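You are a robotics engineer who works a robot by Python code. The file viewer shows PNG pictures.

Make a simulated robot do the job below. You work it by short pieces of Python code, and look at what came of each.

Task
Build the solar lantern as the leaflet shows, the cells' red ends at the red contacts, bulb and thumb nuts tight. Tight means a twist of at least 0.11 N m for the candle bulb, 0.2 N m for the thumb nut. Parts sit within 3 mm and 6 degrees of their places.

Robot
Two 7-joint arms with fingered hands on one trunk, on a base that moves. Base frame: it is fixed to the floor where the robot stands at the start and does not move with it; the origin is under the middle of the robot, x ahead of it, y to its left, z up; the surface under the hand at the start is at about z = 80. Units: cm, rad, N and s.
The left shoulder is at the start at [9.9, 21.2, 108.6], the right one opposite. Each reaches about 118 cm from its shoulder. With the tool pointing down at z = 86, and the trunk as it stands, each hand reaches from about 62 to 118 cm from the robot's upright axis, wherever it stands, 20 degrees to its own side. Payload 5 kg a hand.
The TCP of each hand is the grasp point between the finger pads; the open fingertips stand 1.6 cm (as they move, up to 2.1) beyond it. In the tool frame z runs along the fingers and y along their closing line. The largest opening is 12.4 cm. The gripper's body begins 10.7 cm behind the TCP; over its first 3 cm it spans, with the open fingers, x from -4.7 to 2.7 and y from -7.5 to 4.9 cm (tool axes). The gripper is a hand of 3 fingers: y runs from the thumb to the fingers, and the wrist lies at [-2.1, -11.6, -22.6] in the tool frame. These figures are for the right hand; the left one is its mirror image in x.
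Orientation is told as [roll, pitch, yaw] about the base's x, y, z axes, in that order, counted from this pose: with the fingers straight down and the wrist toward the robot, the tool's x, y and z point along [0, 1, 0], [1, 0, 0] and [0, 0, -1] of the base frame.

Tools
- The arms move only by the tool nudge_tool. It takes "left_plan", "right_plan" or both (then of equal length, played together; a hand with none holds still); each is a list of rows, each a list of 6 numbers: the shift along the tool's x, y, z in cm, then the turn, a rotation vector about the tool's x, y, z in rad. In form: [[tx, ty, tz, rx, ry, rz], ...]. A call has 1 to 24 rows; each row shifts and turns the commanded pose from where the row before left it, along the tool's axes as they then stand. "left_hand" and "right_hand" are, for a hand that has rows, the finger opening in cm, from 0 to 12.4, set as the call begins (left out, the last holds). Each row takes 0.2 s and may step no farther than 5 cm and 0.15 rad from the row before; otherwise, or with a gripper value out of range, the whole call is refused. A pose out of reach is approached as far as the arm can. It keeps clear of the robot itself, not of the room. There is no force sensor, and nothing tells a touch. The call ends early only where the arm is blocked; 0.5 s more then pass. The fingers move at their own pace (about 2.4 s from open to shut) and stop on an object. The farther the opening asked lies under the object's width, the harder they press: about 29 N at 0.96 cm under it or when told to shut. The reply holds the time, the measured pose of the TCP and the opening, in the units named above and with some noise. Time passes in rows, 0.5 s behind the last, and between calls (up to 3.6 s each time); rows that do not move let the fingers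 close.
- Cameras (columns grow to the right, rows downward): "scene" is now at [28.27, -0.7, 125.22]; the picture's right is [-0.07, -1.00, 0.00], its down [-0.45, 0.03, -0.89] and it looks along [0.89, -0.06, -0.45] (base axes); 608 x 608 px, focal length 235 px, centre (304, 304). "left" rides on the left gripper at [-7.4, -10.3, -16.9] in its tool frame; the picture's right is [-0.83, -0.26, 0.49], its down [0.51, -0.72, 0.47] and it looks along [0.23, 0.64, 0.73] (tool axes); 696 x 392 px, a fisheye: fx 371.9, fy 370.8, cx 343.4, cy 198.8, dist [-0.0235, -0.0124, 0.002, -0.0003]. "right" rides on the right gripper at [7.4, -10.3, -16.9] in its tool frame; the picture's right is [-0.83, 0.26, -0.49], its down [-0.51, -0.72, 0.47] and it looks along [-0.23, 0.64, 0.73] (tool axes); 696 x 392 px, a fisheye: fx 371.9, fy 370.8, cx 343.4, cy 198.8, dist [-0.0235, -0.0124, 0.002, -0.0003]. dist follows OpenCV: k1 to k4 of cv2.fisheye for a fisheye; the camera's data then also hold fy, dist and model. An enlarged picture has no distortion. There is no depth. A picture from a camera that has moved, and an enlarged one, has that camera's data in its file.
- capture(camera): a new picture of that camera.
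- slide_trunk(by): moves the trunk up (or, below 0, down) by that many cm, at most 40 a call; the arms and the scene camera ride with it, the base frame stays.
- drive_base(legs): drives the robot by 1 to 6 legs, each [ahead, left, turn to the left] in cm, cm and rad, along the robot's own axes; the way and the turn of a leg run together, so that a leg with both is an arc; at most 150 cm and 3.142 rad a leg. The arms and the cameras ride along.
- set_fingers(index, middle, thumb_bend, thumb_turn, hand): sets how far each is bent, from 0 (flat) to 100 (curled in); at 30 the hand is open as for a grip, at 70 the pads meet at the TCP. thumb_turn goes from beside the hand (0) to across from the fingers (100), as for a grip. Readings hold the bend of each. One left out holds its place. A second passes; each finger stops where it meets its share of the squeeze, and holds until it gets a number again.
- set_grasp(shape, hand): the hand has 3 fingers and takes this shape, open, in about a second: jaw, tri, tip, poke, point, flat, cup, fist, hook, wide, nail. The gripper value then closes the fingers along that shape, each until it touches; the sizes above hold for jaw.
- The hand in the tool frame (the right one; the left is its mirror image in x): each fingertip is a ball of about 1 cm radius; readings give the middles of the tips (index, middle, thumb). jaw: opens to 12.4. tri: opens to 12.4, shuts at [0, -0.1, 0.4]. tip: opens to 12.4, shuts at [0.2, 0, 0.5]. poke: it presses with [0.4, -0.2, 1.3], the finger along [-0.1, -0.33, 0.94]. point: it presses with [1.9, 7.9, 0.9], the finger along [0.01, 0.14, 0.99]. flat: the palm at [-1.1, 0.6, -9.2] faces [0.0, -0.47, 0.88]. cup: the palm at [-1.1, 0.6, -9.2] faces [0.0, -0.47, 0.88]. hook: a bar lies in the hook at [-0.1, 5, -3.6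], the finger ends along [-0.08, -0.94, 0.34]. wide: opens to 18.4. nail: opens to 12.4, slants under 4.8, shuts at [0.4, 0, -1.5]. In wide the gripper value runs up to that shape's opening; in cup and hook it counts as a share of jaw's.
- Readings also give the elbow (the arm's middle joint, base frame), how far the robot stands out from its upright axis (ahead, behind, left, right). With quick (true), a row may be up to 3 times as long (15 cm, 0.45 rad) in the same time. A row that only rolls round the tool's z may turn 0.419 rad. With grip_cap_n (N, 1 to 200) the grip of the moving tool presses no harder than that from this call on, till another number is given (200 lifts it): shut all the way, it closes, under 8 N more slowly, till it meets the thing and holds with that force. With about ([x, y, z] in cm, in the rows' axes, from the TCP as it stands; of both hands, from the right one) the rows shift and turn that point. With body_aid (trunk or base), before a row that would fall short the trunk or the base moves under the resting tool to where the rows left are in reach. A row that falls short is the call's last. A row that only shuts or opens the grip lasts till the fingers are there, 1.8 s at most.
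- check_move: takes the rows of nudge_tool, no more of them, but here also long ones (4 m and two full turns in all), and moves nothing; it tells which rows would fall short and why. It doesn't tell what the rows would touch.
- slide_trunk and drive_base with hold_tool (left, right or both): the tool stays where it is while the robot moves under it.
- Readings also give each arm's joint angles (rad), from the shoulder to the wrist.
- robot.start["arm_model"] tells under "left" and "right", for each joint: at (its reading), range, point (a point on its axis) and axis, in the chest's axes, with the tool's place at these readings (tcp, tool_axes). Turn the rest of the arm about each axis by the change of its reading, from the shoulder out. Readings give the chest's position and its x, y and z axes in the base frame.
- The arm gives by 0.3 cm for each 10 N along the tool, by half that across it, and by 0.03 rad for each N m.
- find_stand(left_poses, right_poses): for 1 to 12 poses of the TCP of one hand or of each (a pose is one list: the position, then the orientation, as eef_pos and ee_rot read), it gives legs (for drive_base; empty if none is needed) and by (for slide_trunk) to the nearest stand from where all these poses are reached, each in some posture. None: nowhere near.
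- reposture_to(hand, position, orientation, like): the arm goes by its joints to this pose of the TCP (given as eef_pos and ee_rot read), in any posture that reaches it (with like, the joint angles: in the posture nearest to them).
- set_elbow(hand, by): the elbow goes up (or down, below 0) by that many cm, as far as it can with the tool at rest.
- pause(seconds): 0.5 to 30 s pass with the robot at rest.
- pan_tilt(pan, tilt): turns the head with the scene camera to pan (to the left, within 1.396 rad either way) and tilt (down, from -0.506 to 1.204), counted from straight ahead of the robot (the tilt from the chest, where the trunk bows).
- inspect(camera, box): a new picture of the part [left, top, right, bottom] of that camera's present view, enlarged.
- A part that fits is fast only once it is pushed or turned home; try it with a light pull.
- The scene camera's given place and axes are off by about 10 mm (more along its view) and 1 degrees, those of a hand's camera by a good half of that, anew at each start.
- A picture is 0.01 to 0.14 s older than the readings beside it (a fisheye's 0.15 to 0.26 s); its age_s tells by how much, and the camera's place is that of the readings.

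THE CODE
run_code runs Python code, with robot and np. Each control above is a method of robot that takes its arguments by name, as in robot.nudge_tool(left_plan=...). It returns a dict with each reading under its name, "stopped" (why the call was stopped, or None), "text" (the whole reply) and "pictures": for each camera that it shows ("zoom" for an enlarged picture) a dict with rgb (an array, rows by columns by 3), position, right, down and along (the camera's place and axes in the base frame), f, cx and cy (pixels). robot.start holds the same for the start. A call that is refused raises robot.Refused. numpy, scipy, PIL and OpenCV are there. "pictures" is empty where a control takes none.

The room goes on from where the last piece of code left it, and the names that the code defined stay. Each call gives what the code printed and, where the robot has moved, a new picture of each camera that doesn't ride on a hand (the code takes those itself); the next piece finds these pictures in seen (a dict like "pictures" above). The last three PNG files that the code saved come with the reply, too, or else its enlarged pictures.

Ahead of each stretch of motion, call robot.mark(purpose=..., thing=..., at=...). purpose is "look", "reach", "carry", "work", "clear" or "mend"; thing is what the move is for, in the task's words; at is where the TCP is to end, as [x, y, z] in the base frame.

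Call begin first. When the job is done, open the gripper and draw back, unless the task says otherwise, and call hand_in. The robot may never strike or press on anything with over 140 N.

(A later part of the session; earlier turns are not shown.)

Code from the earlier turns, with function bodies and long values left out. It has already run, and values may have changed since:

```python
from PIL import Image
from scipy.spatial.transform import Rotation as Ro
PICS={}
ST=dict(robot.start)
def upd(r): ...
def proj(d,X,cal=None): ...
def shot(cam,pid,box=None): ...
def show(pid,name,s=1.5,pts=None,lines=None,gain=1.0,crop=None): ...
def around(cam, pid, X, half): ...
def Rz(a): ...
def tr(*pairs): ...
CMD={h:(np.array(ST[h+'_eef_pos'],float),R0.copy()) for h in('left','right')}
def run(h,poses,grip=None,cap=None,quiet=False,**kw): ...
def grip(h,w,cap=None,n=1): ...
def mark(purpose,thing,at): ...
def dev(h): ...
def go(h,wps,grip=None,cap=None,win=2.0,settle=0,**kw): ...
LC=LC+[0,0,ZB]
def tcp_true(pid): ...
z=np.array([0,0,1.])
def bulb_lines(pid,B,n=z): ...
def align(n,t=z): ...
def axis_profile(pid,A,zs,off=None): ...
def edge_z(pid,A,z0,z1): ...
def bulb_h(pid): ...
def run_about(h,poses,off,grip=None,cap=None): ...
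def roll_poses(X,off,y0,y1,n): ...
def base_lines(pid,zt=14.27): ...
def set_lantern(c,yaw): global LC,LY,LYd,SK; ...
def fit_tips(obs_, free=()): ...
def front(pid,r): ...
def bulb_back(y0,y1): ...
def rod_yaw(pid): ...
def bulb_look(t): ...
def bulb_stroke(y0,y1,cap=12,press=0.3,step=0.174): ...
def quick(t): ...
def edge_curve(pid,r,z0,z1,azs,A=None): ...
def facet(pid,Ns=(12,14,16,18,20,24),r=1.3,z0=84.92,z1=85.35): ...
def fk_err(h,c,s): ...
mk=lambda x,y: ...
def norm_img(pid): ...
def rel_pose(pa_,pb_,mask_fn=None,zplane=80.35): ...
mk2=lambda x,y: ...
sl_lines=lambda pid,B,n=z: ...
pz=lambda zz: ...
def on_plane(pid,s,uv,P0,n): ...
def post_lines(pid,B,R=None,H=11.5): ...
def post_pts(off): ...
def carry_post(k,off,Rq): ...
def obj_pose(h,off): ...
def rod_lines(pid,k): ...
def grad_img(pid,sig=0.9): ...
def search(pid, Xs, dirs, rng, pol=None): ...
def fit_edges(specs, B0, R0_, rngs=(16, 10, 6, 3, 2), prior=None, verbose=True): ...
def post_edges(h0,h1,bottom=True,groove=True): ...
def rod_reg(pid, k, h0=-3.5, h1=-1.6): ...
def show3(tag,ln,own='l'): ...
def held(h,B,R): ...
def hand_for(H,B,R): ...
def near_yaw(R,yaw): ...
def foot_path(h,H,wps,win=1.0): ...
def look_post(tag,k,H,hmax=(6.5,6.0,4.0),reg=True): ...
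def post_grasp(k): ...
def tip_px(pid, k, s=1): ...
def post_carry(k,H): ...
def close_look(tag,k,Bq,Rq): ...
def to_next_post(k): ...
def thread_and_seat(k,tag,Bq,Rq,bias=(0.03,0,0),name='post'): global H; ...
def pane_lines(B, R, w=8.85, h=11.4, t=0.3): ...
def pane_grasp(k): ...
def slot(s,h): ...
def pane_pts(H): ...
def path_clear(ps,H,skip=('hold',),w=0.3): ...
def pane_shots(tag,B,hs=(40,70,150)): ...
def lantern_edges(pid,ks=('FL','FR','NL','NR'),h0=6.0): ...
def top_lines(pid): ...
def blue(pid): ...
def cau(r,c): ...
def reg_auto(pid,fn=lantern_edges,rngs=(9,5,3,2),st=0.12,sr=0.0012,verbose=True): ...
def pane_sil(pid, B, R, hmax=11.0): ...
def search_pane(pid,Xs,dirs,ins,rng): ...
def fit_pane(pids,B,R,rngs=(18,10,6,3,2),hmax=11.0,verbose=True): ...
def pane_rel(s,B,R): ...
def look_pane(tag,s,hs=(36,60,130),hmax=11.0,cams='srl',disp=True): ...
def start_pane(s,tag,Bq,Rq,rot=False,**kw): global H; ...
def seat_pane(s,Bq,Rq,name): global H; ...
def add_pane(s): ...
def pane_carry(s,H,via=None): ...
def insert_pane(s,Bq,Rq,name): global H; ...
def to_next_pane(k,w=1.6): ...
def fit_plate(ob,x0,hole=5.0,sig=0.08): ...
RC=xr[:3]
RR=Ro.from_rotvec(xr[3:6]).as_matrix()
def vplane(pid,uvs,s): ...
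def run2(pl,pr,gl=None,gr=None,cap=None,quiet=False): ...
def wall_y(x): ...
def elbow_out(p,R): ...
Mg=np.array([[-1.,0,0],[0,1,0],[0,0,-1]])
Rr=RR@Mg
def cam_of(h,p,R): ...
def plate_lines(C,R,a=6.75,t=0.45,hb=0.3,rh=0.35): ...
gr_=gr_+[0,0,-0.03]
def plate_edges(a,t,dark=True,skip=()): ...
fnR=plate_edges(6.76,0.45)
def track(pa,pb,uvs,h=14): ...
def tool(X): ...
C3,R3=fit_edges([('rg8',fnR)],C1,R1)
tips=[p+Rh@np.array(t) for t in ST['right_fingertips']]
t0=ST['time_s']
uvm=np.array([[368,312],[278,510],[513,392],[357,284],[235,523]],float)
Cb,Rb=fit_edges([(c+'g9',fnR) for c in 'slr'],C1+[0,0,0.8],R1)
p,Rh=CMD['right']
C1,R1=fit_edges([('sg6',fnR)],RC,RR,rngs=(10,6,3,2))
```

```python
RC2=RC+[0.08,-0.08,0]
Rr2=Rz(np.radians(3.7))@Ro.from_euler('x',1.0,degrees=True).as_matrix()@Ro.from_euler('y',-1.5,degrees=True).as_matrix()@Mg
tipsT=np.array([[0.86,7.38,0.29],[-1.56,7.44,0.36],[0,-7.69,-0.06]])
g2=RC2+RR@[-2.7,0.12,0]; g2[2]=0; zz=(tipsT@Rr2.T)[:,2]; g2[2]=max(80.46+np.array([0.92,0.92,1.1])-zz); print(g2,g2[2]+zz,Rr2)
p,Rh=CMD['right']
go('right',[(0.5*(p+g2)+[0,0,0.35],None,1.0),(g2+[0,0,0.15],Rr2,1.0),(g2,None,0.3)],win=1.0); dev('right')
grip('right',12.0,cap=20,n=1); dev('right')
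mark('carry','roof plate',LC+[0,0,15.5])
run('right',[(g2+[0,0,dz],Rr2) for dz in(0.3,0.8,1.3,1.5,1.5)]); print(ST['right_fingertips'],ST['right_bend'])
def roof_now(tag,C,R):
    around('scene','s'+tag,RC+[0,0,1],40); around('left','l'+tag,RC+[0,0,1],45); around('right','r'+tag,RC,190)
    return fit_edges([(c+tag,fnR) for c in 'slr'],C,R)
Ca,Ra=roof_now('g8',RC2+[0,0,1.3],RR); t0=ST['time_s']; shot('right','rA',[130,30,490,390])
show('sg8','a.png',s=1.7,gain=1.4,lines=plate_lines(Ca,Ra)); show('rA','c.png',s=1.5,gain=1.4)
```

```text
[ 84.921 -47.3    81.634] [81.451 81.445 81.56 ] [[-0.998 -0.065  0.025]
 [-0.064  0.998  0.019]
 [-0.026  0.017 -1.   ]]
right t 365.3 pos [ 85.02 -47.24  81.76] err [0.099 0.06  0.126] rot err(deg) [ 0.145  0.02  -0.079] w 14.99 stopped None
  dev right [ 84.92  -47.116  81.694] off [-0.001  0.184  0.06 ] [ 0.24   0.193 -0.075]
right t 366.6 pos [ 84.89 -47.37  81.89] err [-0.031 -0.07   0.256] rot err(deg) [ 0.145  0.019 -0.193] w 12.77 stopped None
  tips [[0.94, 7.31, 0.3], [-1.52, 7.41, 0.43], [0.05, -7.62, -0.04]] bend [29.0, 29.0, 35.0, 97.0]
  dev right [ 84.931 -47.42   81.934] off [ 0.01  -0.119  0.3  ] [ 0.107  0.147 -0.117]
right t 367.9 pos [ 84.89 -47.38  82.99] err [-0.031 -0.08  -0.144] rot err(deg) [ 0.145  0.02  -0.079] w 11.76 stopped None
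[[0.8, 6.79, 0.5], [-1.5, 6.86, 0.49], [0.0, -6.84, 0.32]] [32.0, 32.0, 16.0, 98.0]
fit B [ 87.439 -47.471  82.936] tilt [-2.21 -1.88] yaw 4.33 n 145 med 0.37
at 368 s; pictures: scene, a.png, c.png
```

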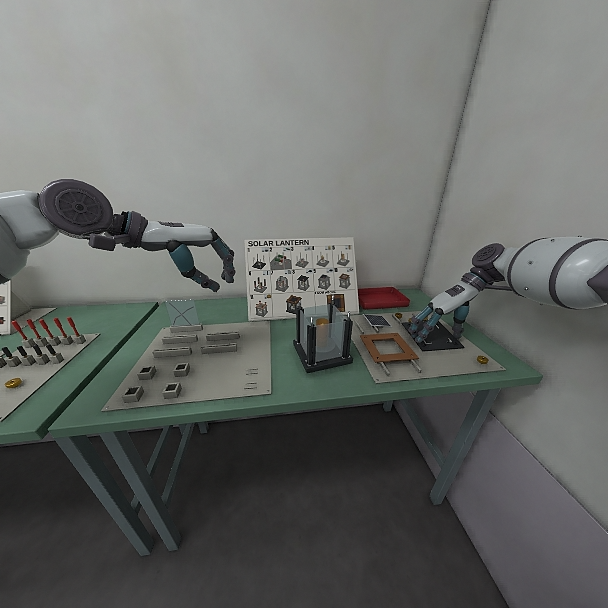

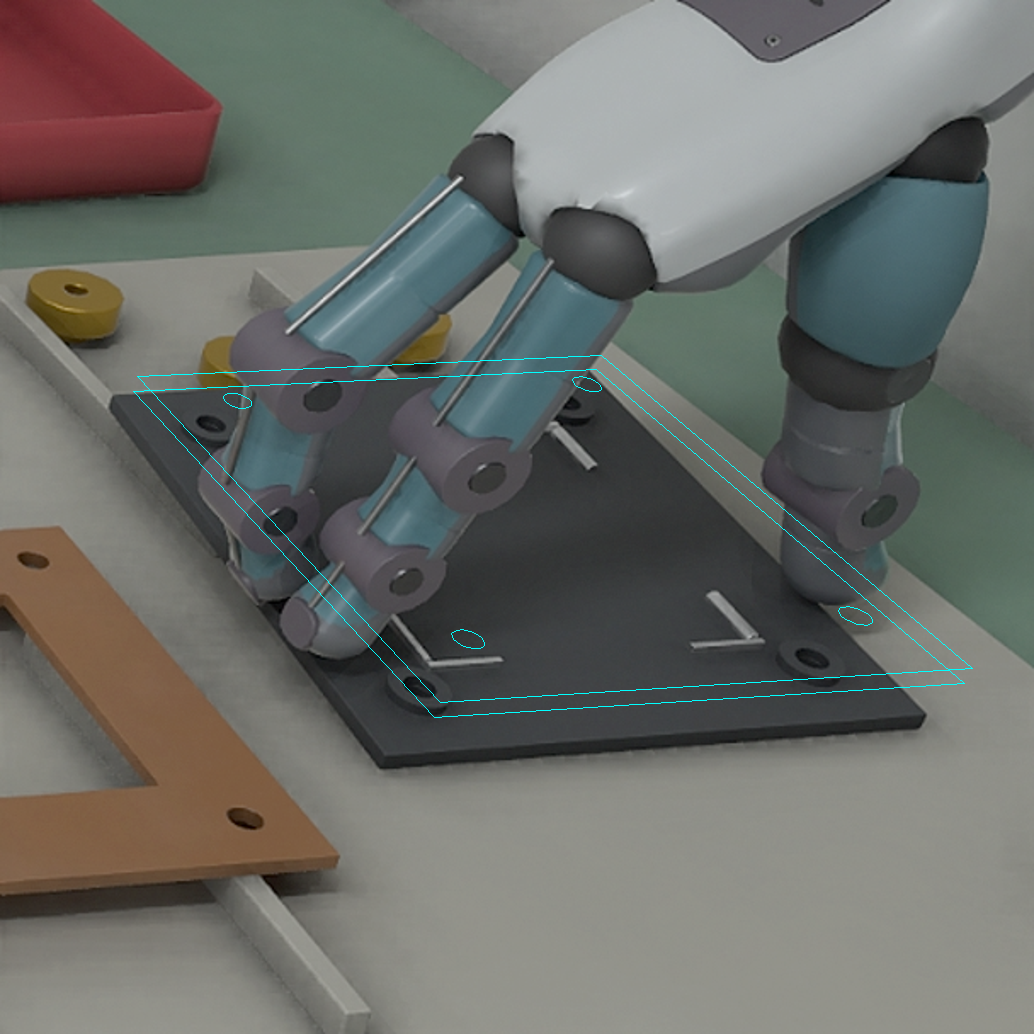

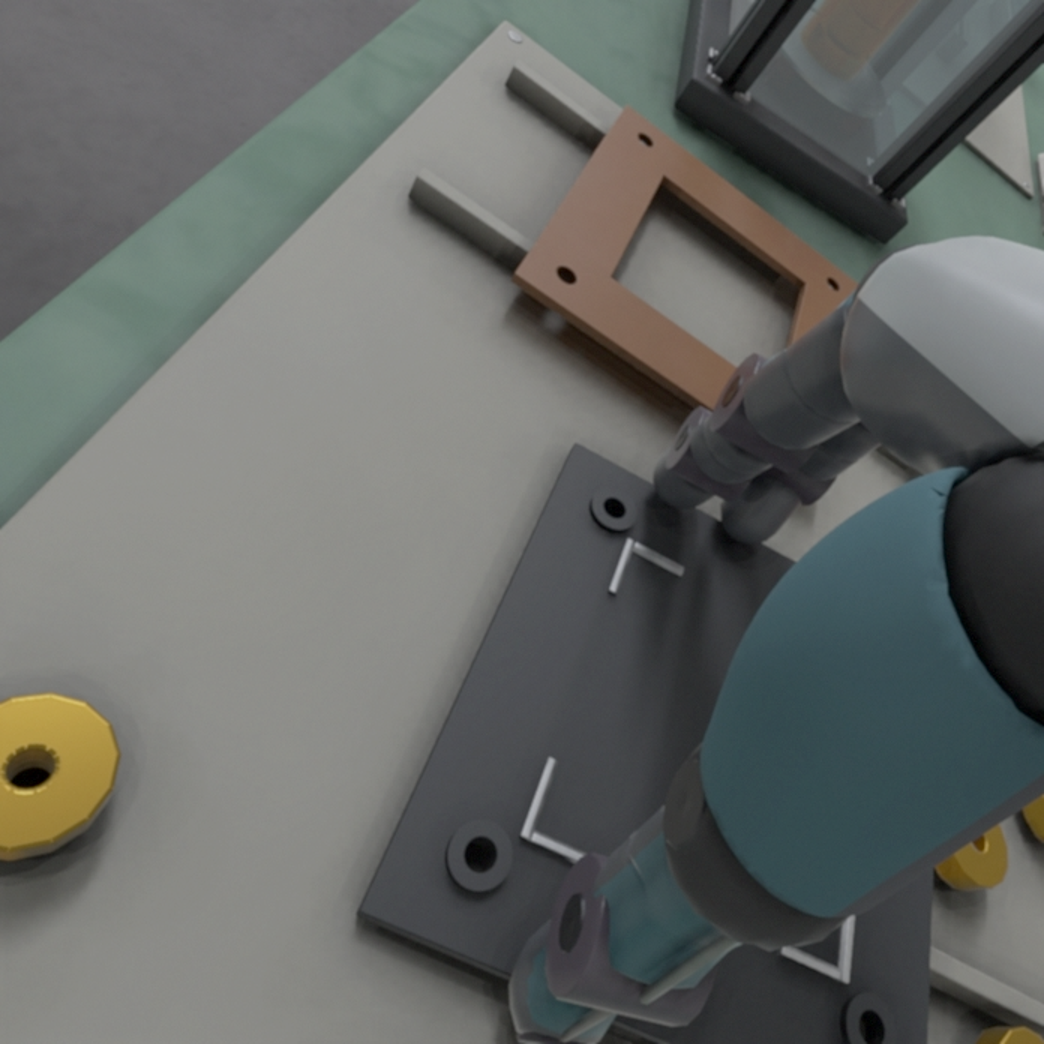

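```python
Cb,Rb=fit_edges([(c+'g8',fnR) for c in 'sr'],RC+[0.05,0.3,0],RR,rngs=(12,8,5,3,2))
Cc,Rc=fit_edges([(c+'g6',fnR) for c in 'sr'],RC2,RR,rngs=(12,8,5,3,2))
print(Cb-Cc, tcp_true('rg8')[0]-CMD['right'][0])
show('sg8','a.png',s=1.7,gain=1.4,lines=plate_lines(Cb,Rb)); show('rg8','c.png',s=1.5,gain=1.4,lines=plate_lines(Cb,Rb))
# height of tray near the plate: tray screws and the nut seen by several cameras
around('scene','sg10',Cb+Rb@[-6.75,6.75,-0.2],14); show('sg10','b.png',s=1.7,gain=1.5,lines=plate_lines(Cb,Rb))
```

```text
fit B [ 87.797 -47.063  81.785] tilt [-6.55 -0.23] yaw 3.14 n 132 med 0.2
fit B [ 87.58  -47.259  81.92 ] tilt [-6.41 -0.33] yaw 3.6 n 127 med 0.02
[ 0.217  0.197 -0.135] [ 0.118  0.008 -0.1  ]
at 368 s; pictures: a.png, c.png, b.png
```

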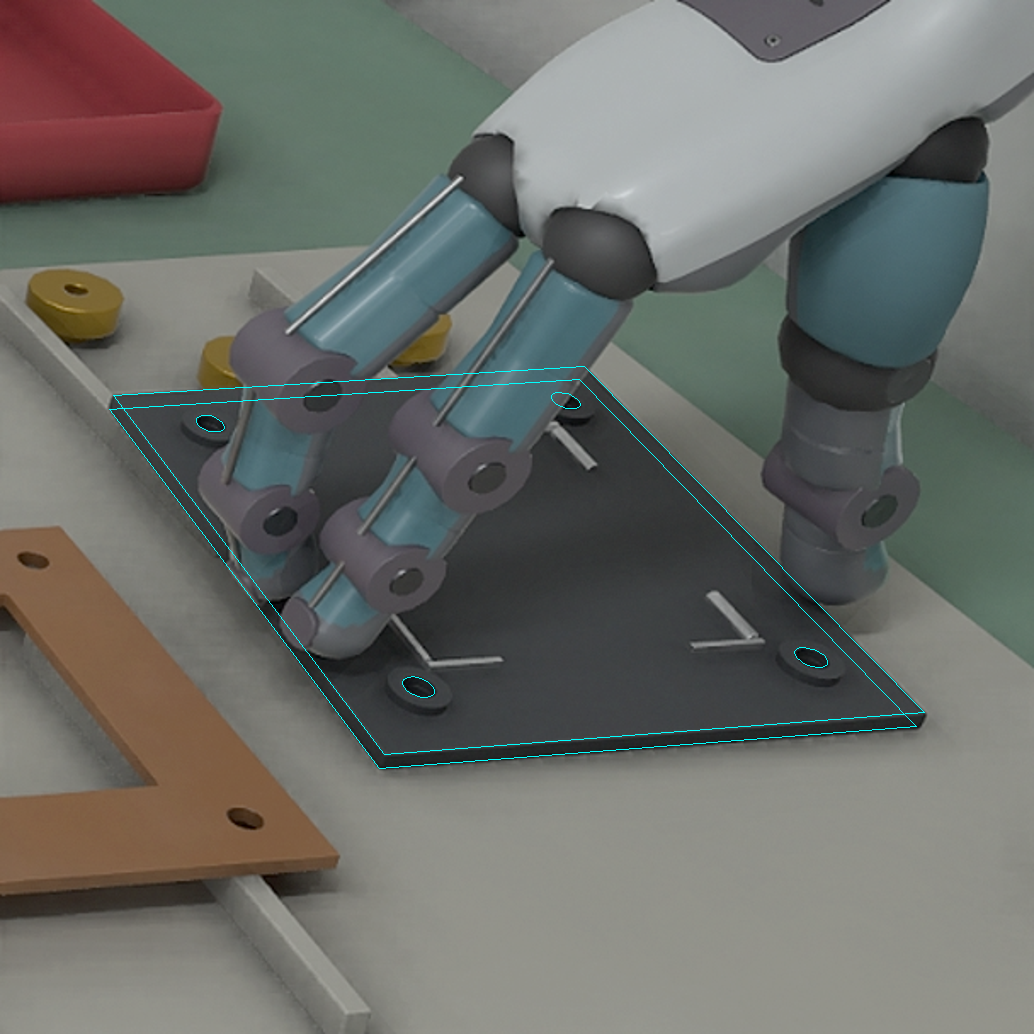

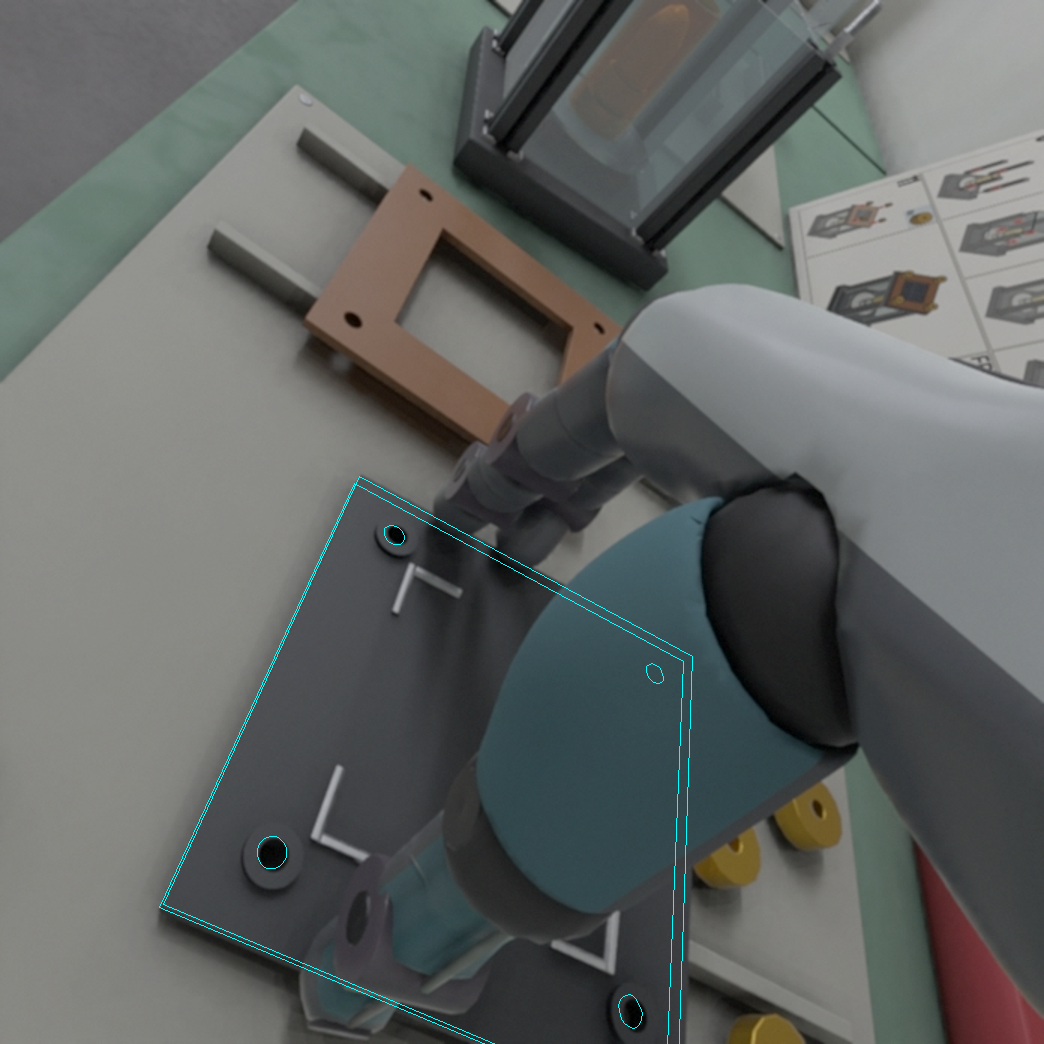

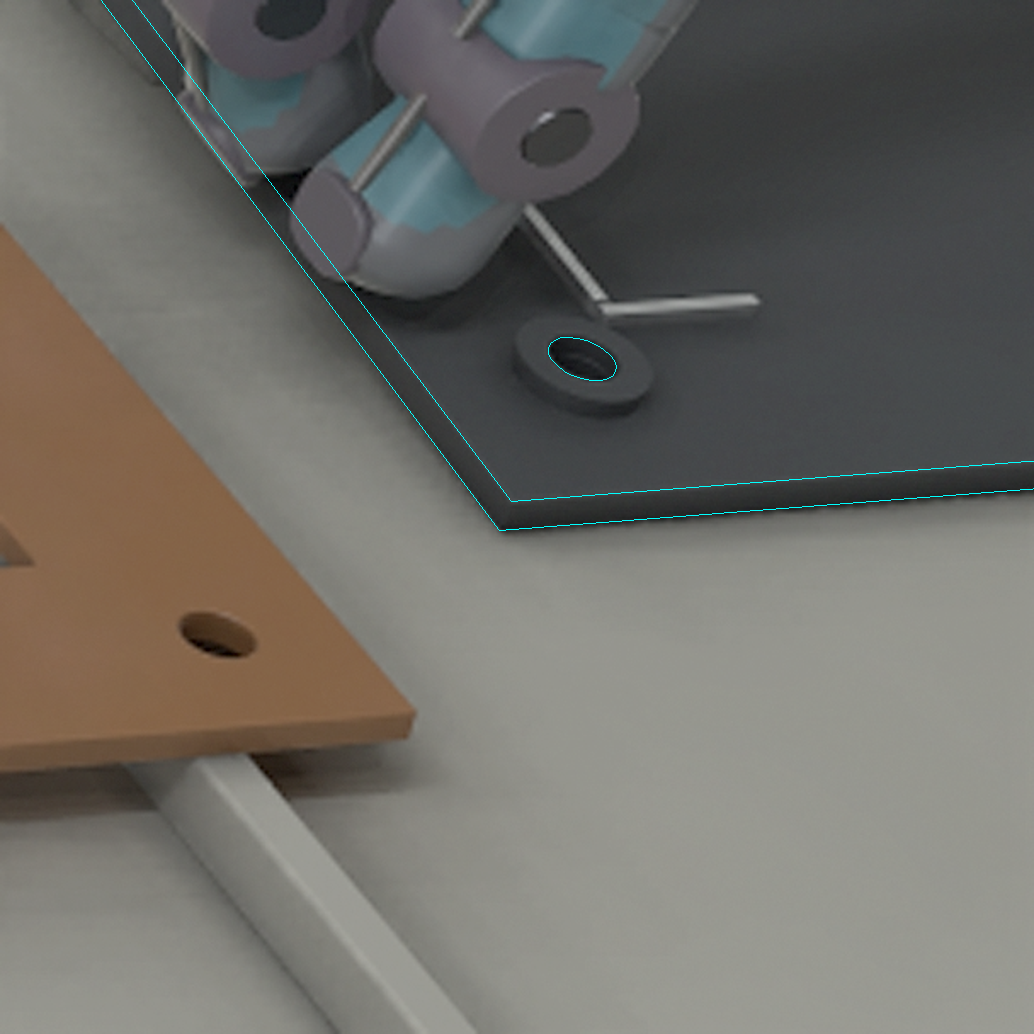

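```python
RC=np.array([87.72,-47.04,81.82]); RR=Rz(np.radians(3.2))@Ro.from_euler('y',-6.5,degrees=True).as_matrix()
def two_point_pose(T,M,Cn,nrm,tilt=0.0):
    # hand pose that puts the thumb->middle line along nrm (horizontal), its middle at Cn
    e2=(M-T)/np.linalg.norm(M-T); e3=np.array([0,0,1.])-e2*e2[2]; e3/=np.linalg.norm(e3); e1=np.cross(e2,e3)
    w2=nrm/np.linalg.norm(nrm); w3=-z+w2*w2[2]; w3/=np.linalg.norm(w3); w1=np.cross(w2,w3)
    R=Ro.from_rotvec(w2*np.radians(tilt)).as_matrix()@np.c_[w1,w2,w3]@np.c_[e1,e2,e3].T
    return Cn-R@(0.5*(T+M)),R
T_=np.array([0,-7.95,-0.2]); M_=np.array([-1.55,7.1,0.48])
g3,Rr3=two_point_pose(T_,M_,RC*[1,1,0]+[0,0,81.66],RR[:,1]*[1,1,0]+[0,0,-0.005],tilt=-3.0); print(g3,Rr3,elbow_out(g3,Rr3),elbow_out(gr_,Rr))
p,Rh=CMD['right']; mark('mend','roof plate',g3)
go('right',[(p+[0.3,0,0.6],None,0.7),(g3+[0,0,2.3],Rr3,1.3)],grip=13.9,win=1.0,settle=1); print(ST['right_fingertips'],ST['right_bend'],ST['stands out'])
upd(robot.set_fingers(index=8,middle=24,hand='right')); print(ST['right_fingertips'],ST['right_bend'],ST['right_width'],ST['right_shape'])
around('scene','sg8',RC+[0,0,2],40); around('right','rg8',RC,190)
Cb,Rb=fit_edges([(c+'g8',fnR) for c in 'sr'],RC,RR,rngs=(12,8,5,3,2)); print(tcp_true('rg8')[0]-CMD['right'][0])
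show('sg8','a.png',s=1.7,gain=1.4,lines=plate_lines(RC,RR)); show('rg8','c.png',s=1.5,gain=1.4,lines=plate_lines(RC,RR))
```

```text
[ 86.881 -46.749  81.771] [[-0.986 -0.16   0.05 ]
 [-0.158  0.987  0.043]
 [-0.056  0.034 -0.998]] (np.float64(88.3), np.float64(9.6), np.float64(3.7)) (np.float64(87.0), np.float64(8.1), np.float64(3.9))
right t 369.1 pos [ 86.97 -46.62  83.98] err [ 0.089  0.129 -0.091] rot err(deg) [ 0.304  0.177 -0.198] w 13.53 stopped None
[[0.88, 7.65, 0.17], [-1.64, 7.94, 0.06], [0.08, -8.02, -0.25]] [26.0, 27.0, 16.0, 97.0] [94.4, 29.8, 68.9, 68.5]
[[1.19, 9.45, -0.86], [-1.57, 8.41, 0.36], [0.03, -8.09, -0.15]] [16.0, 24.0, 8.0, 99.0] 16.11 fingers
fit B [ 87.746 -47.019  81.831] tilt [-6.59 -0.32] yaw 3.2 n 128 med 0.21
[0.06  0.037 0.047]
at 370 s; pictures: scene, a.png, c.png
```

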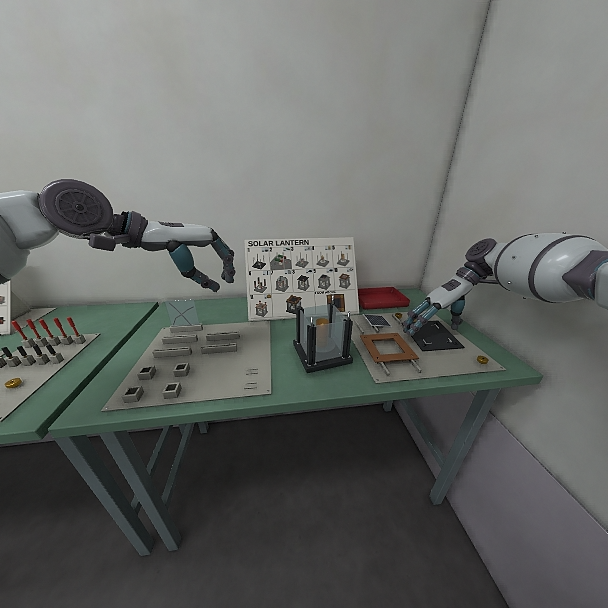

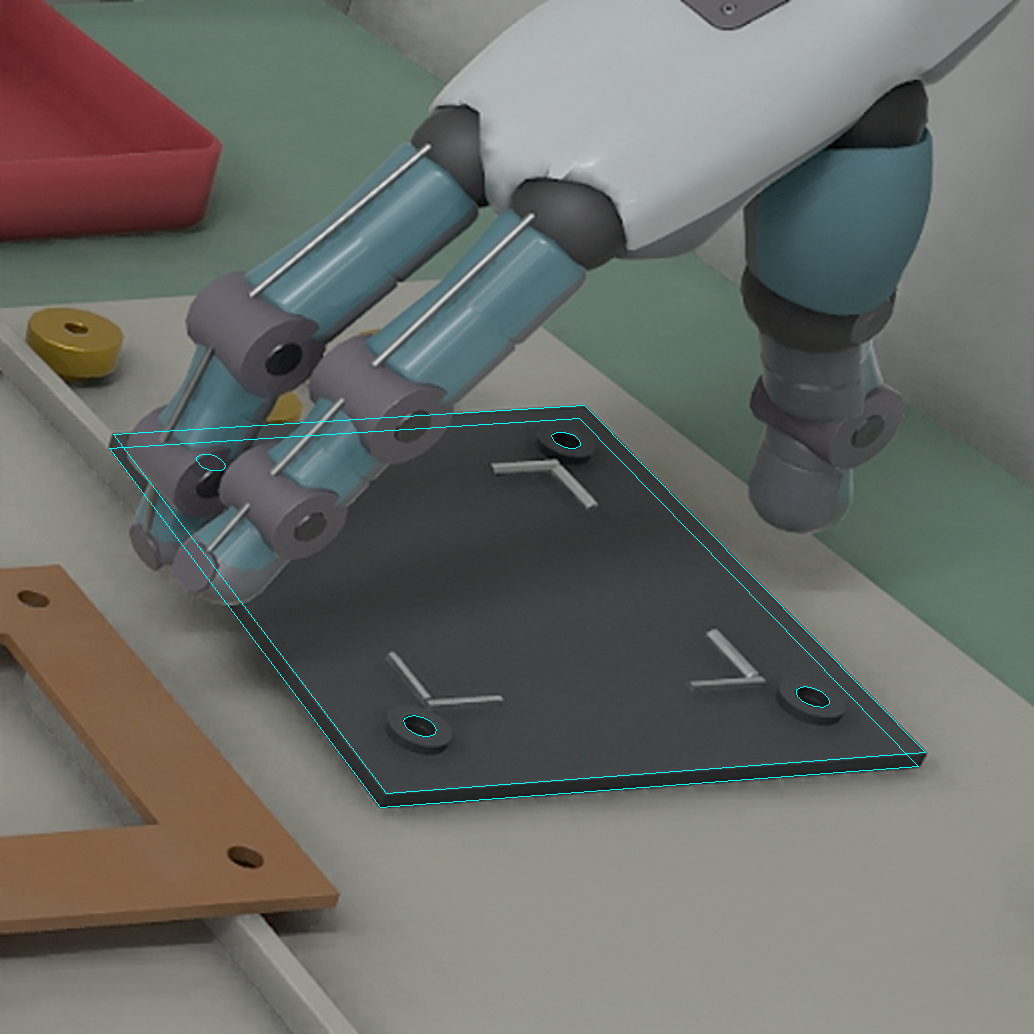

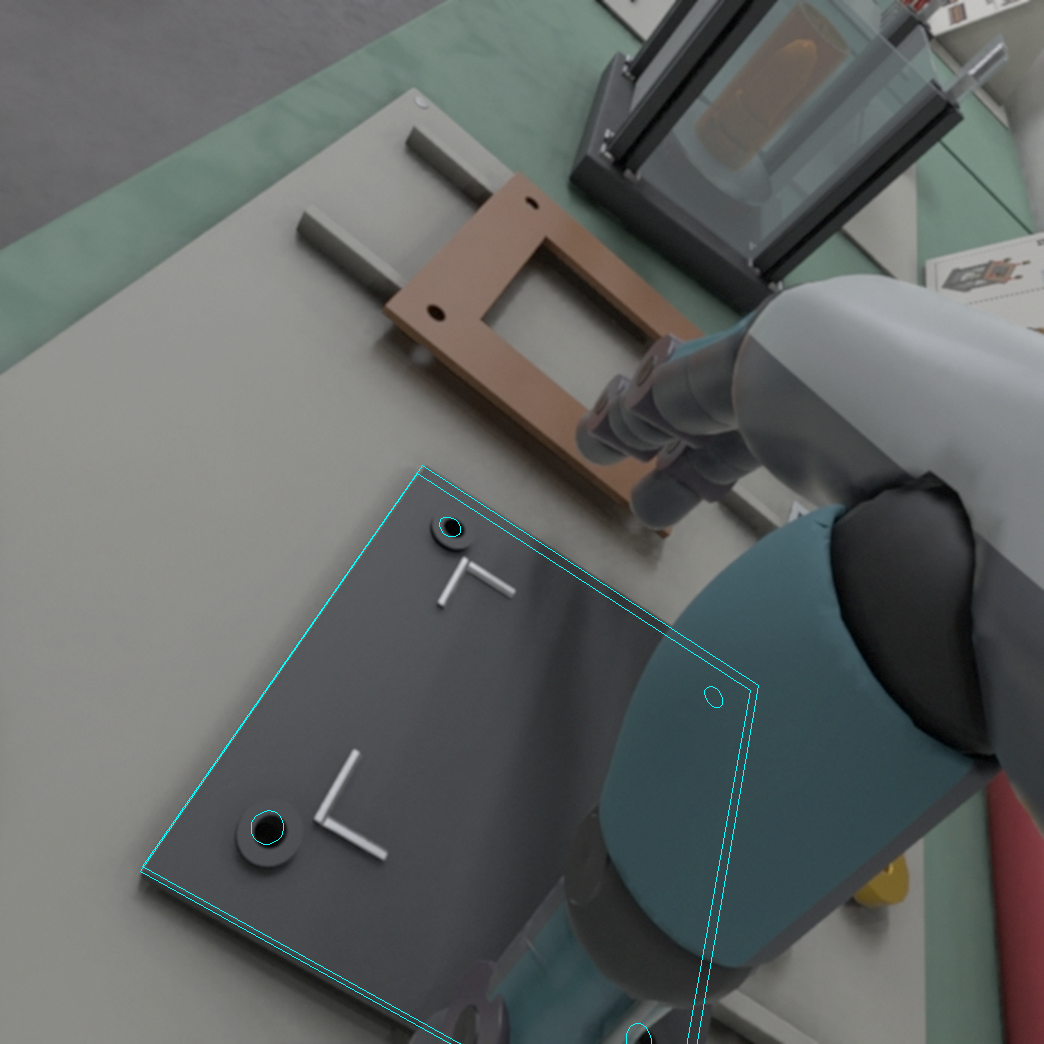

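```python
RC=np.array([87.72,-47.03,81.82])
T_=np.array([0.02,-8.09,-0.17]); M_=np.array([-1.56,6.93,0.52])
g3,Rr3=two_point_pose(T_,M_,RC*[1,1,0]+RR[:,1]*[1,1,0]*(-0.45)+[0,0,81.66],RR[:,1]*[1,1,0]+[0,0,-0.005],tilt=-3.0); print(g3,elbow_out(g3,Rr3),g3+Rr3@T_,g3+Rr3@M_)
go('right',[(g3+[0,0,1.2],Rr3,0.7),(g3,None,0.5)],win=1.0,cap=29,settle=1); dev('right'); print(ST['right_fingertips'],ST['right_bend'],ST['stands out'])
upd(robot.set_fingers(middle=60,hand='right')); print(ST['right_fingertips'],ST['right_bend'],ST['right_width'],ST['text'][:300]); dev('right')
around('scene','sg8',RC+[0,0,1],40); around('right','rg8',RC,190)
Cb,Rb=fit_edges([(c+'g8',fnR) for c in 'sr'],RC+[0,-0.4,0],RR,rngs=(12,8,5,3,2))
show('sg8','a.png',s=1.7,gain=1.4,lines=plate_lines(Cb,Rb)); show('rg8','c.png',s=1.5,gain=1.4,lines=plate_lines(Cb,Rb))
```

```text
[ 86.883 -47.038  81.812] (np.float64(88.5), np.float64(9.7), np.float64(3.4)) [ 88.167 -55.027  81.698] [ 87.323 -39.932  81.622]
right t 371.7 pos [ 86.86 -47.12  81.76] err [-0.023 -0.082 -0.052] rot err(deg) [ 0.136  0.275 -0.264] w 17.43 stopped None
  dev right [ 86.992 -47.048  81.838] off [ 0.109 -0.01   0.027] [ 0.227  0.285 -0.351]
[[1.41, 10.81, -1.76], [-1.57, 8.41, 0.36], [0.03, -8.09, -0.15]] [8.0, 24.0, 9.0, 100.0] [94.5, 29.8, 68.9, 68.7]
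[[1.41, 10.81, -1.76], [-1.88, 6.16, 0.66], [0.05, -8.8, -0.5]] [8.0, 36.0, 1.0, 100.0] 18.17 time_s: 0.0
left_eef_pos: [58.02, 27.48, 106.43]
left_ee_rot: [-0.001, 0.001, 0.0]
left_width: 12.38
left_shape: jaw
left_bend: [30.0, 30.0, 30.0, 97.0]
left_fingertips: [[-0.95, 7.09, 0.38], [1.59, 7.13, 0.56], [-0.04, -7.21, 0.18]]
left_joint angles: [1.724, 0.983, -0.396, 2.337, 1.251, -2.011, 0.
  dev right [ 86.966 -46.992  81.893] off [0.082 0.047 0.081] [ 0.533  0.383 -0.256]
fit B [ 88.068 -48.166  81.633] tilt [-4.64  0.71] yaw 1.14 n 100 med 0.23
at 373 s; pictures: scene, a.png, c.png
```

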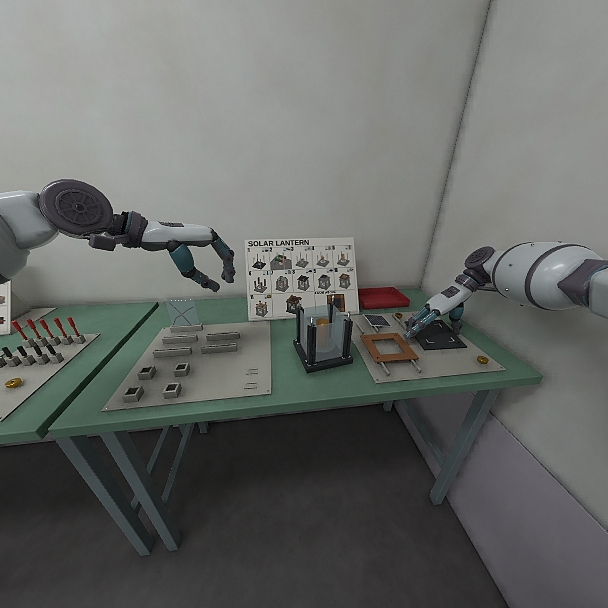

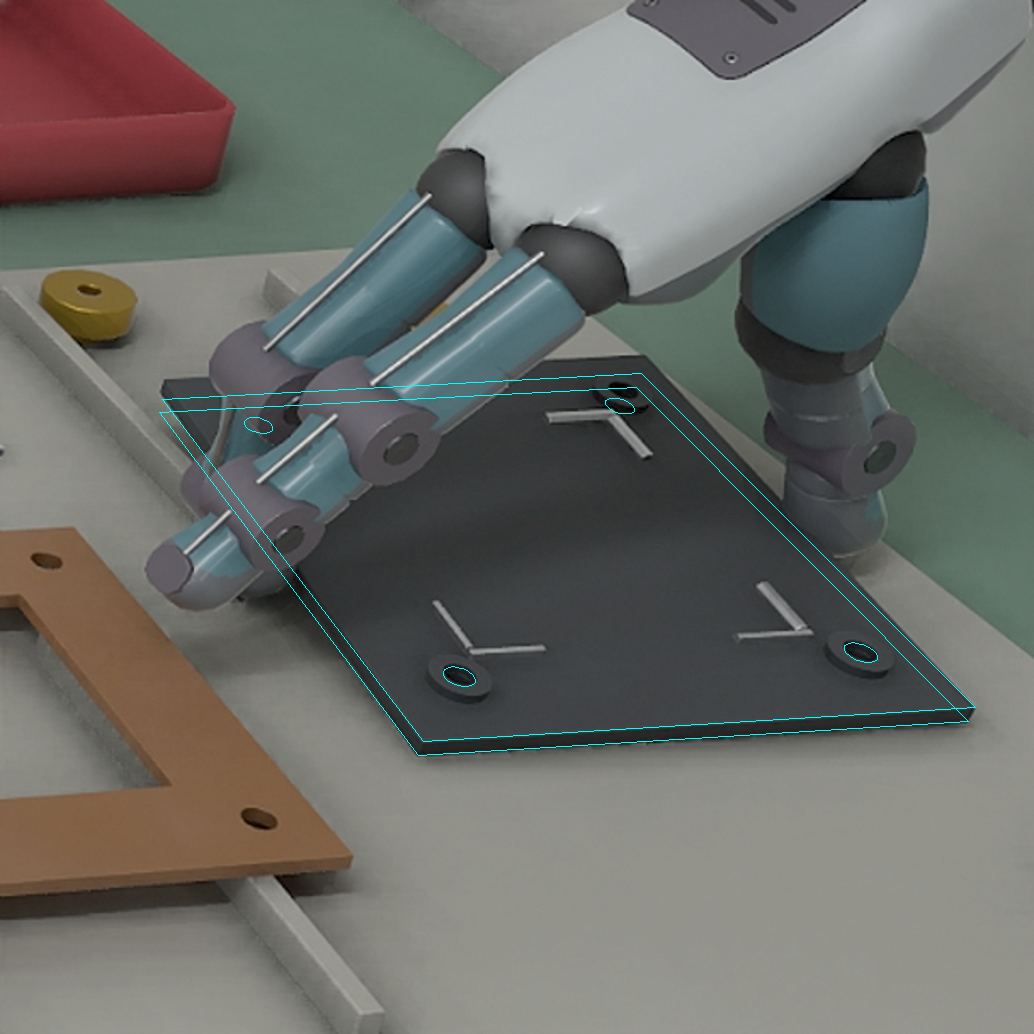

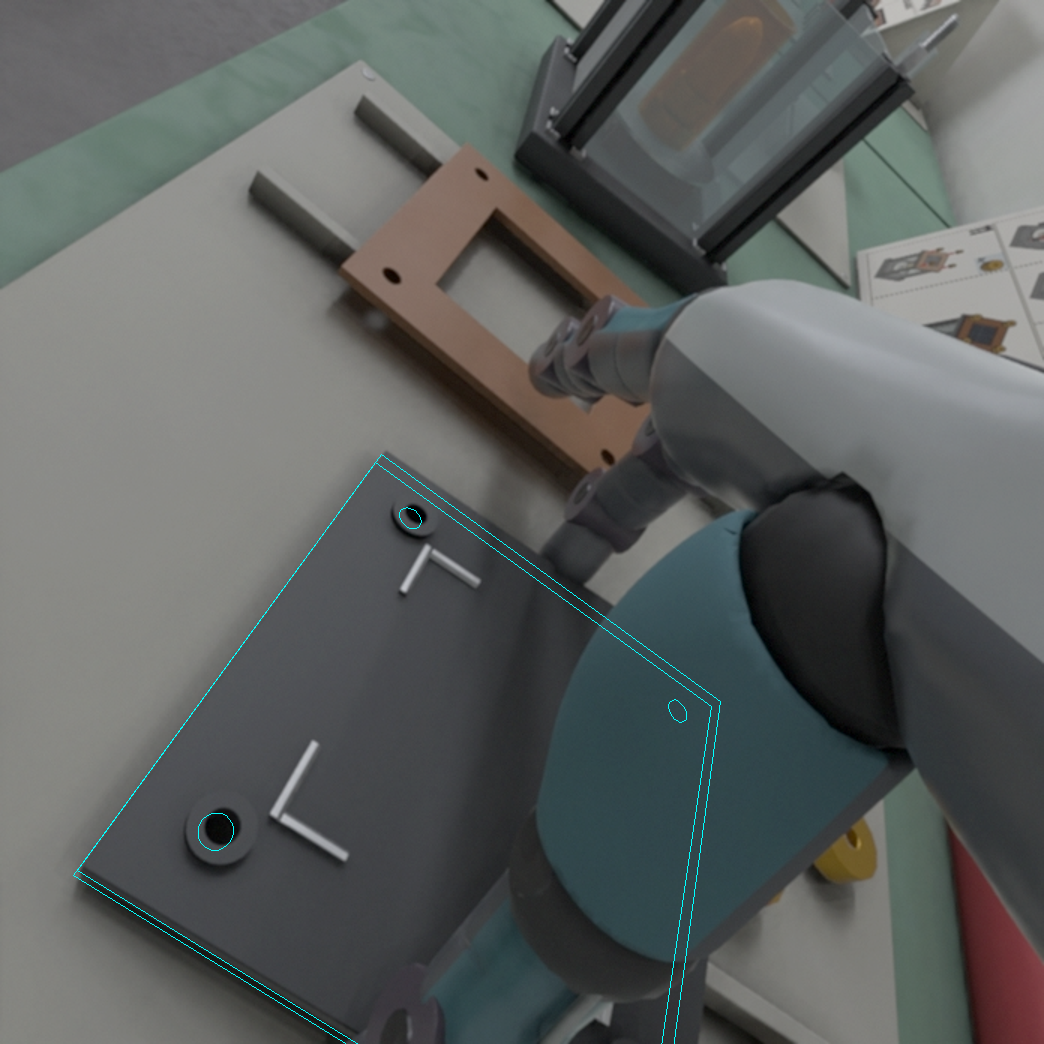

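```python
Cb,Rb=fit_edges([(c+'g8',fnR) for c in 'sr'],Cb+[0,0.1,0.25],Rz(np.radians(1.3))@Ro.from_euler('y',-6.6,degrees=True).as_matrix(),rngs=(8,5,3,2))
HR=held('right',Cb,Rb); print(HR)
shot('right','rA',[130,30,490,390])
mark('carry','roof plate',LC+[0,0,15.5])
run('right',[(g3+[0,0,dz],Rr3) for dz in(0.2,0.5,0.9,1.2,1.3,1.3)]); print(ST['right_fingertips'],ST['right_bend'])
shot('right','rB',[130,30,490,390])
uvm=proj('rA',np.array([Cb+Rb@[u*4.1,v*4.1,0.2] for u,v in((-1,1),(-1,-1))])); print(uvm,track('rA','rB',uvm,12))
around('scene','sg9',RC+[0,0,1],40); around('right','rg9',RC,190)
Cc,Rc=fit_edges([(c+'g9',fnR) for c in 'sr'],Cb+[0,0,1.2],Rb,rngs=(12,8,5,3,2)); print(held('right',Cc,Rc))
show('sg9','a.png',s=1.7,gain=1.4,lines=plate_lines(Cc,Rc)); show('rg9','c.png',s=1.5,gain=1.4,lines=plate_lines(Cc,Rc))
```

```text
fit B [ 88.048 -48.168  81.882] tilt [-7.13  0.74] yaw 1.2 n 122 med 0.05
(array([-0.97 , -1.3  , -0.061]), array([[-0.988, -0.14 ,  0.065],
       [-0.136,  0.988,  0.068],
       [-0.074,  0.058, -0.996]]))
right t 374.2 pos [ 86.91 -47.09  83.14] err [ 0.027 -0.052  0.028] rot err(deg) [ 0.202  0.227 -0.266] w 18.24 stopped None
[[1.41, 10.81, -1.76], [-1.81, 6.11, 0.7], [0.19, -8.87, -0.58]] [8.0, 36.0, 1.0, 100.0]
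[[400.88  354.396]
 [296.733 537.368]] [[-3.165  2.437]
 [-4.554  5.824]]
fit B [ 87.898 -48.16   83.2  ] tilt [-7.67  0.86] yaw 1.8 n 121 med 0.21
(array([-0.826, -1.267, -0.086]), array([[-0.989, -0.13 ,  0.074],
       [-0.125,  0.99 ,  0.071],
       [-0.082,  0.061, -0.995]]))
at 374 s; pictures: scene, a.png, c.png
```

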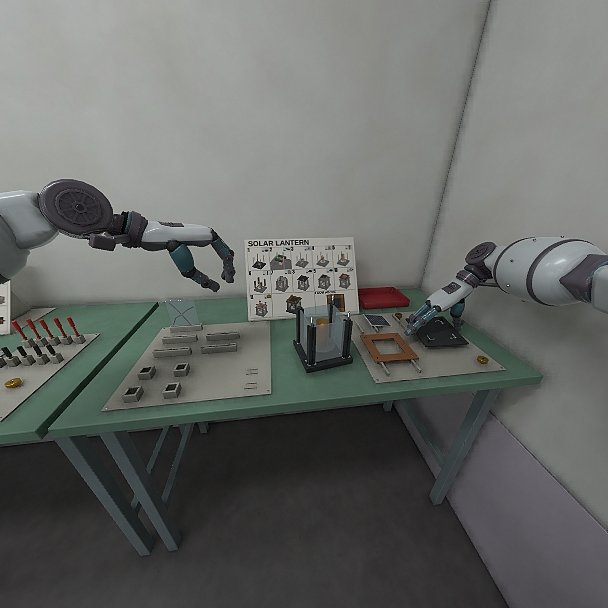

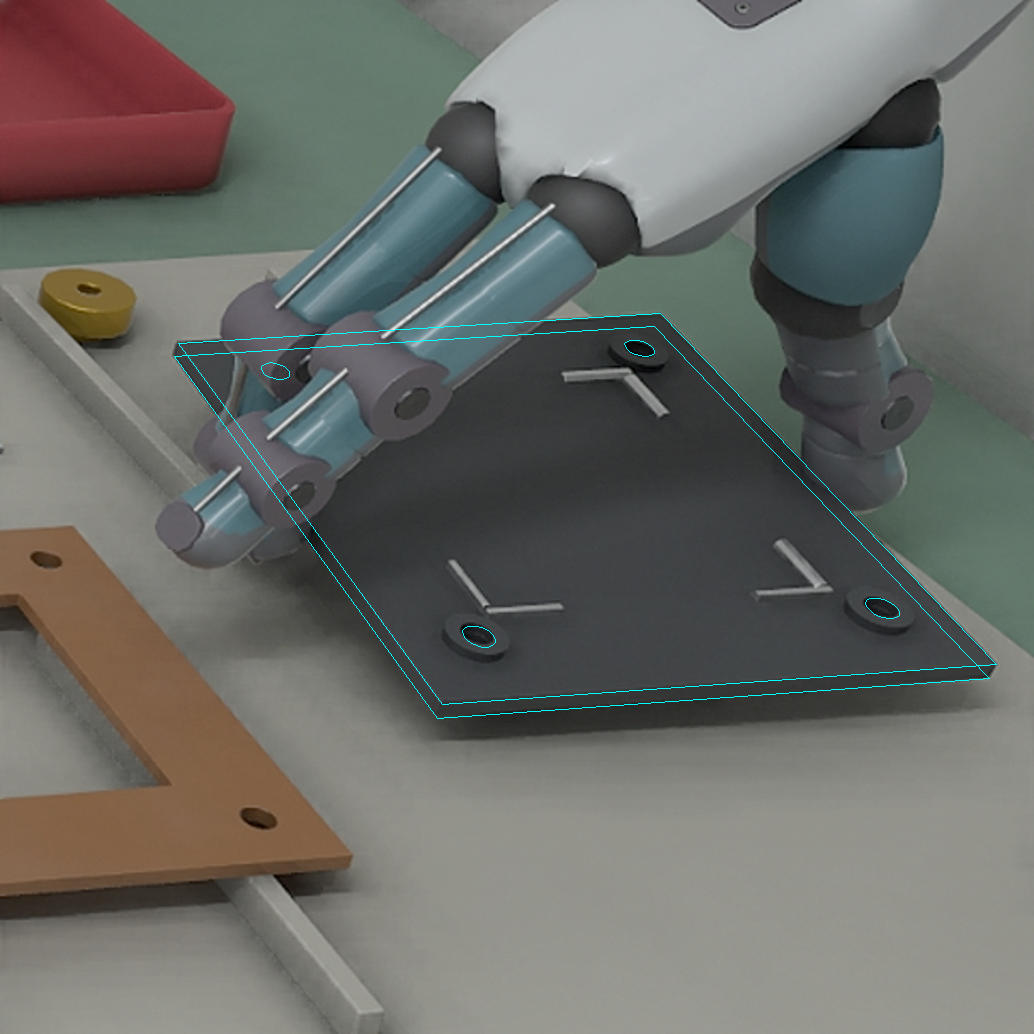

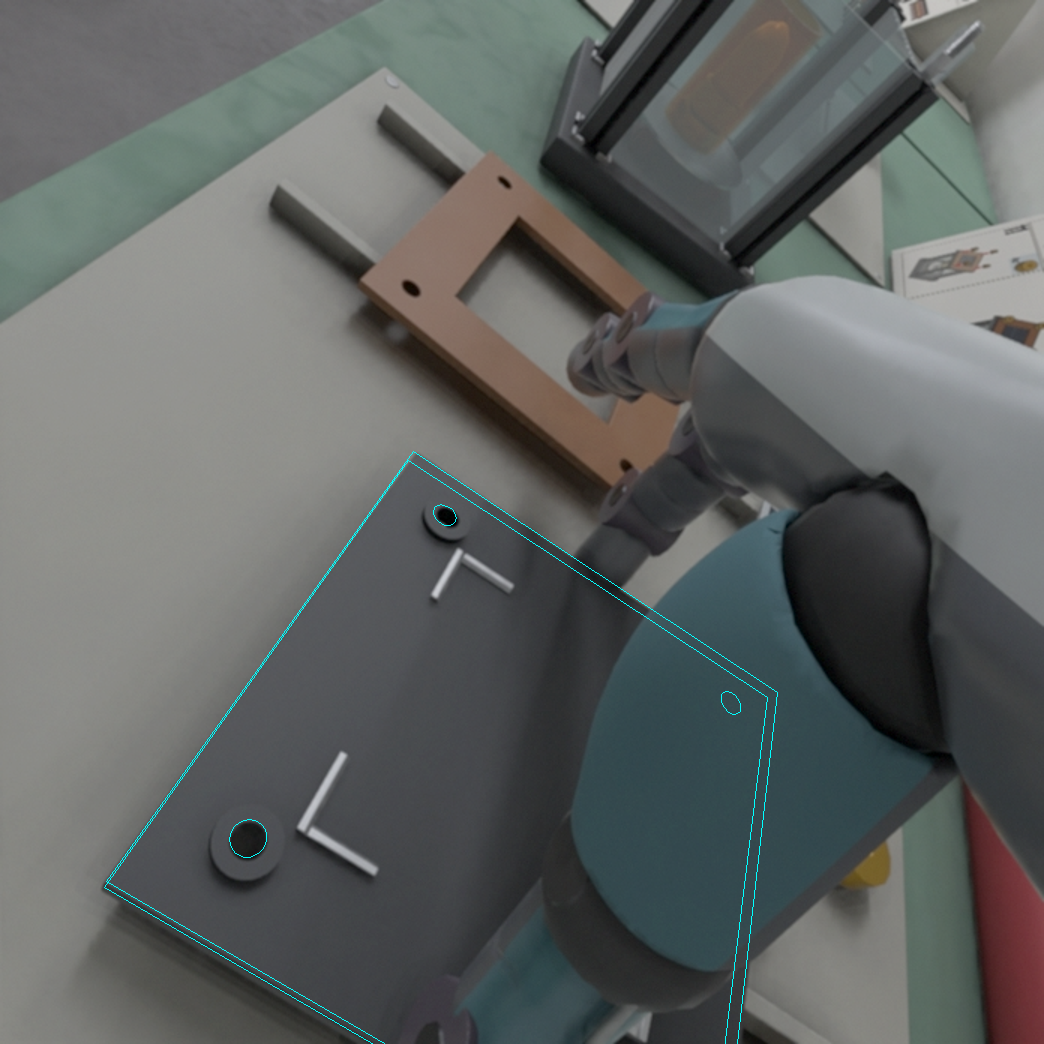

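```python
HR=held('right',Cc,Rc); shot('right','rA',[130,30,490,390]); t0=ST['time_s']
ps=foot_path('right',HR,[(Cc+[-0.2,0.5,2.0],Rz(np.radians(3.0)),0.35)],1.0); print(len(ps))
run('right',ps+[ps[-1]]); print(ST['right_fingertips'],ST['right_bend'],ST['stands out'])
shot('right','rB',[130,30,490,390]); print(ST['time_s']-t0,track('rA','rB',uvm+[-4,4],12))
a,b=PICS['rA']['rgb'].astype(float),PICS['rB']['rgb'].astype(float)
Image.fromarray(np.clip(128+2*(b-a*b.mean()/a.mean()),0,255).astype(np.uint8)).resize((1044,1044)).save('c.png')
around('scene','sg9',RC+[0,0,3],40); around('right','rg9',RC+[0,0,3],190)
Cd,Rd=fit_edges([(c+'g9',fnR) for c in 'sr'],Cc+[-0.2,0.5,2.0],Rz(np.radians(3.0)),rngs=(12,8,5,3,2)); print(held('right',Cd,Rd))
show('sg9','a.png',s=1.7,gain=1.4,lines=plate_lines(Cd,Rd))
```

```text
7
right t 376.1 pos [ 86.67 -46.48  85.3 ] err [0.013 0.081 0.035] rot err(deg) [ 0.162  0.028 -0.292] w 18.24 stopped None
[[1.41, 10.81, -1.76], [-1.81, 6.11, 0.7], [0.19, -8.87, -0.58]] [8.0, 36.0, 1.0, 100.0] [98.0, 29.7, 68.9, 67.6]
1.900000000000034 [[-0.195  0.198]
 [-0.213  0.271]]
fit B [ 87.955 -47.807  84.997] tilt [-0.24  0.08] yaw 2.73 n 123 med 0.25
(array([-1.065, -1.472,  0.086]), array([[-0.988, -0.135,  0.078],
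       [-0.13 ,  0.989,  0.073],
       [-0.087,  0.062, -0.994]]))
at 376 s; pictures: scene, c.png, a.png
```

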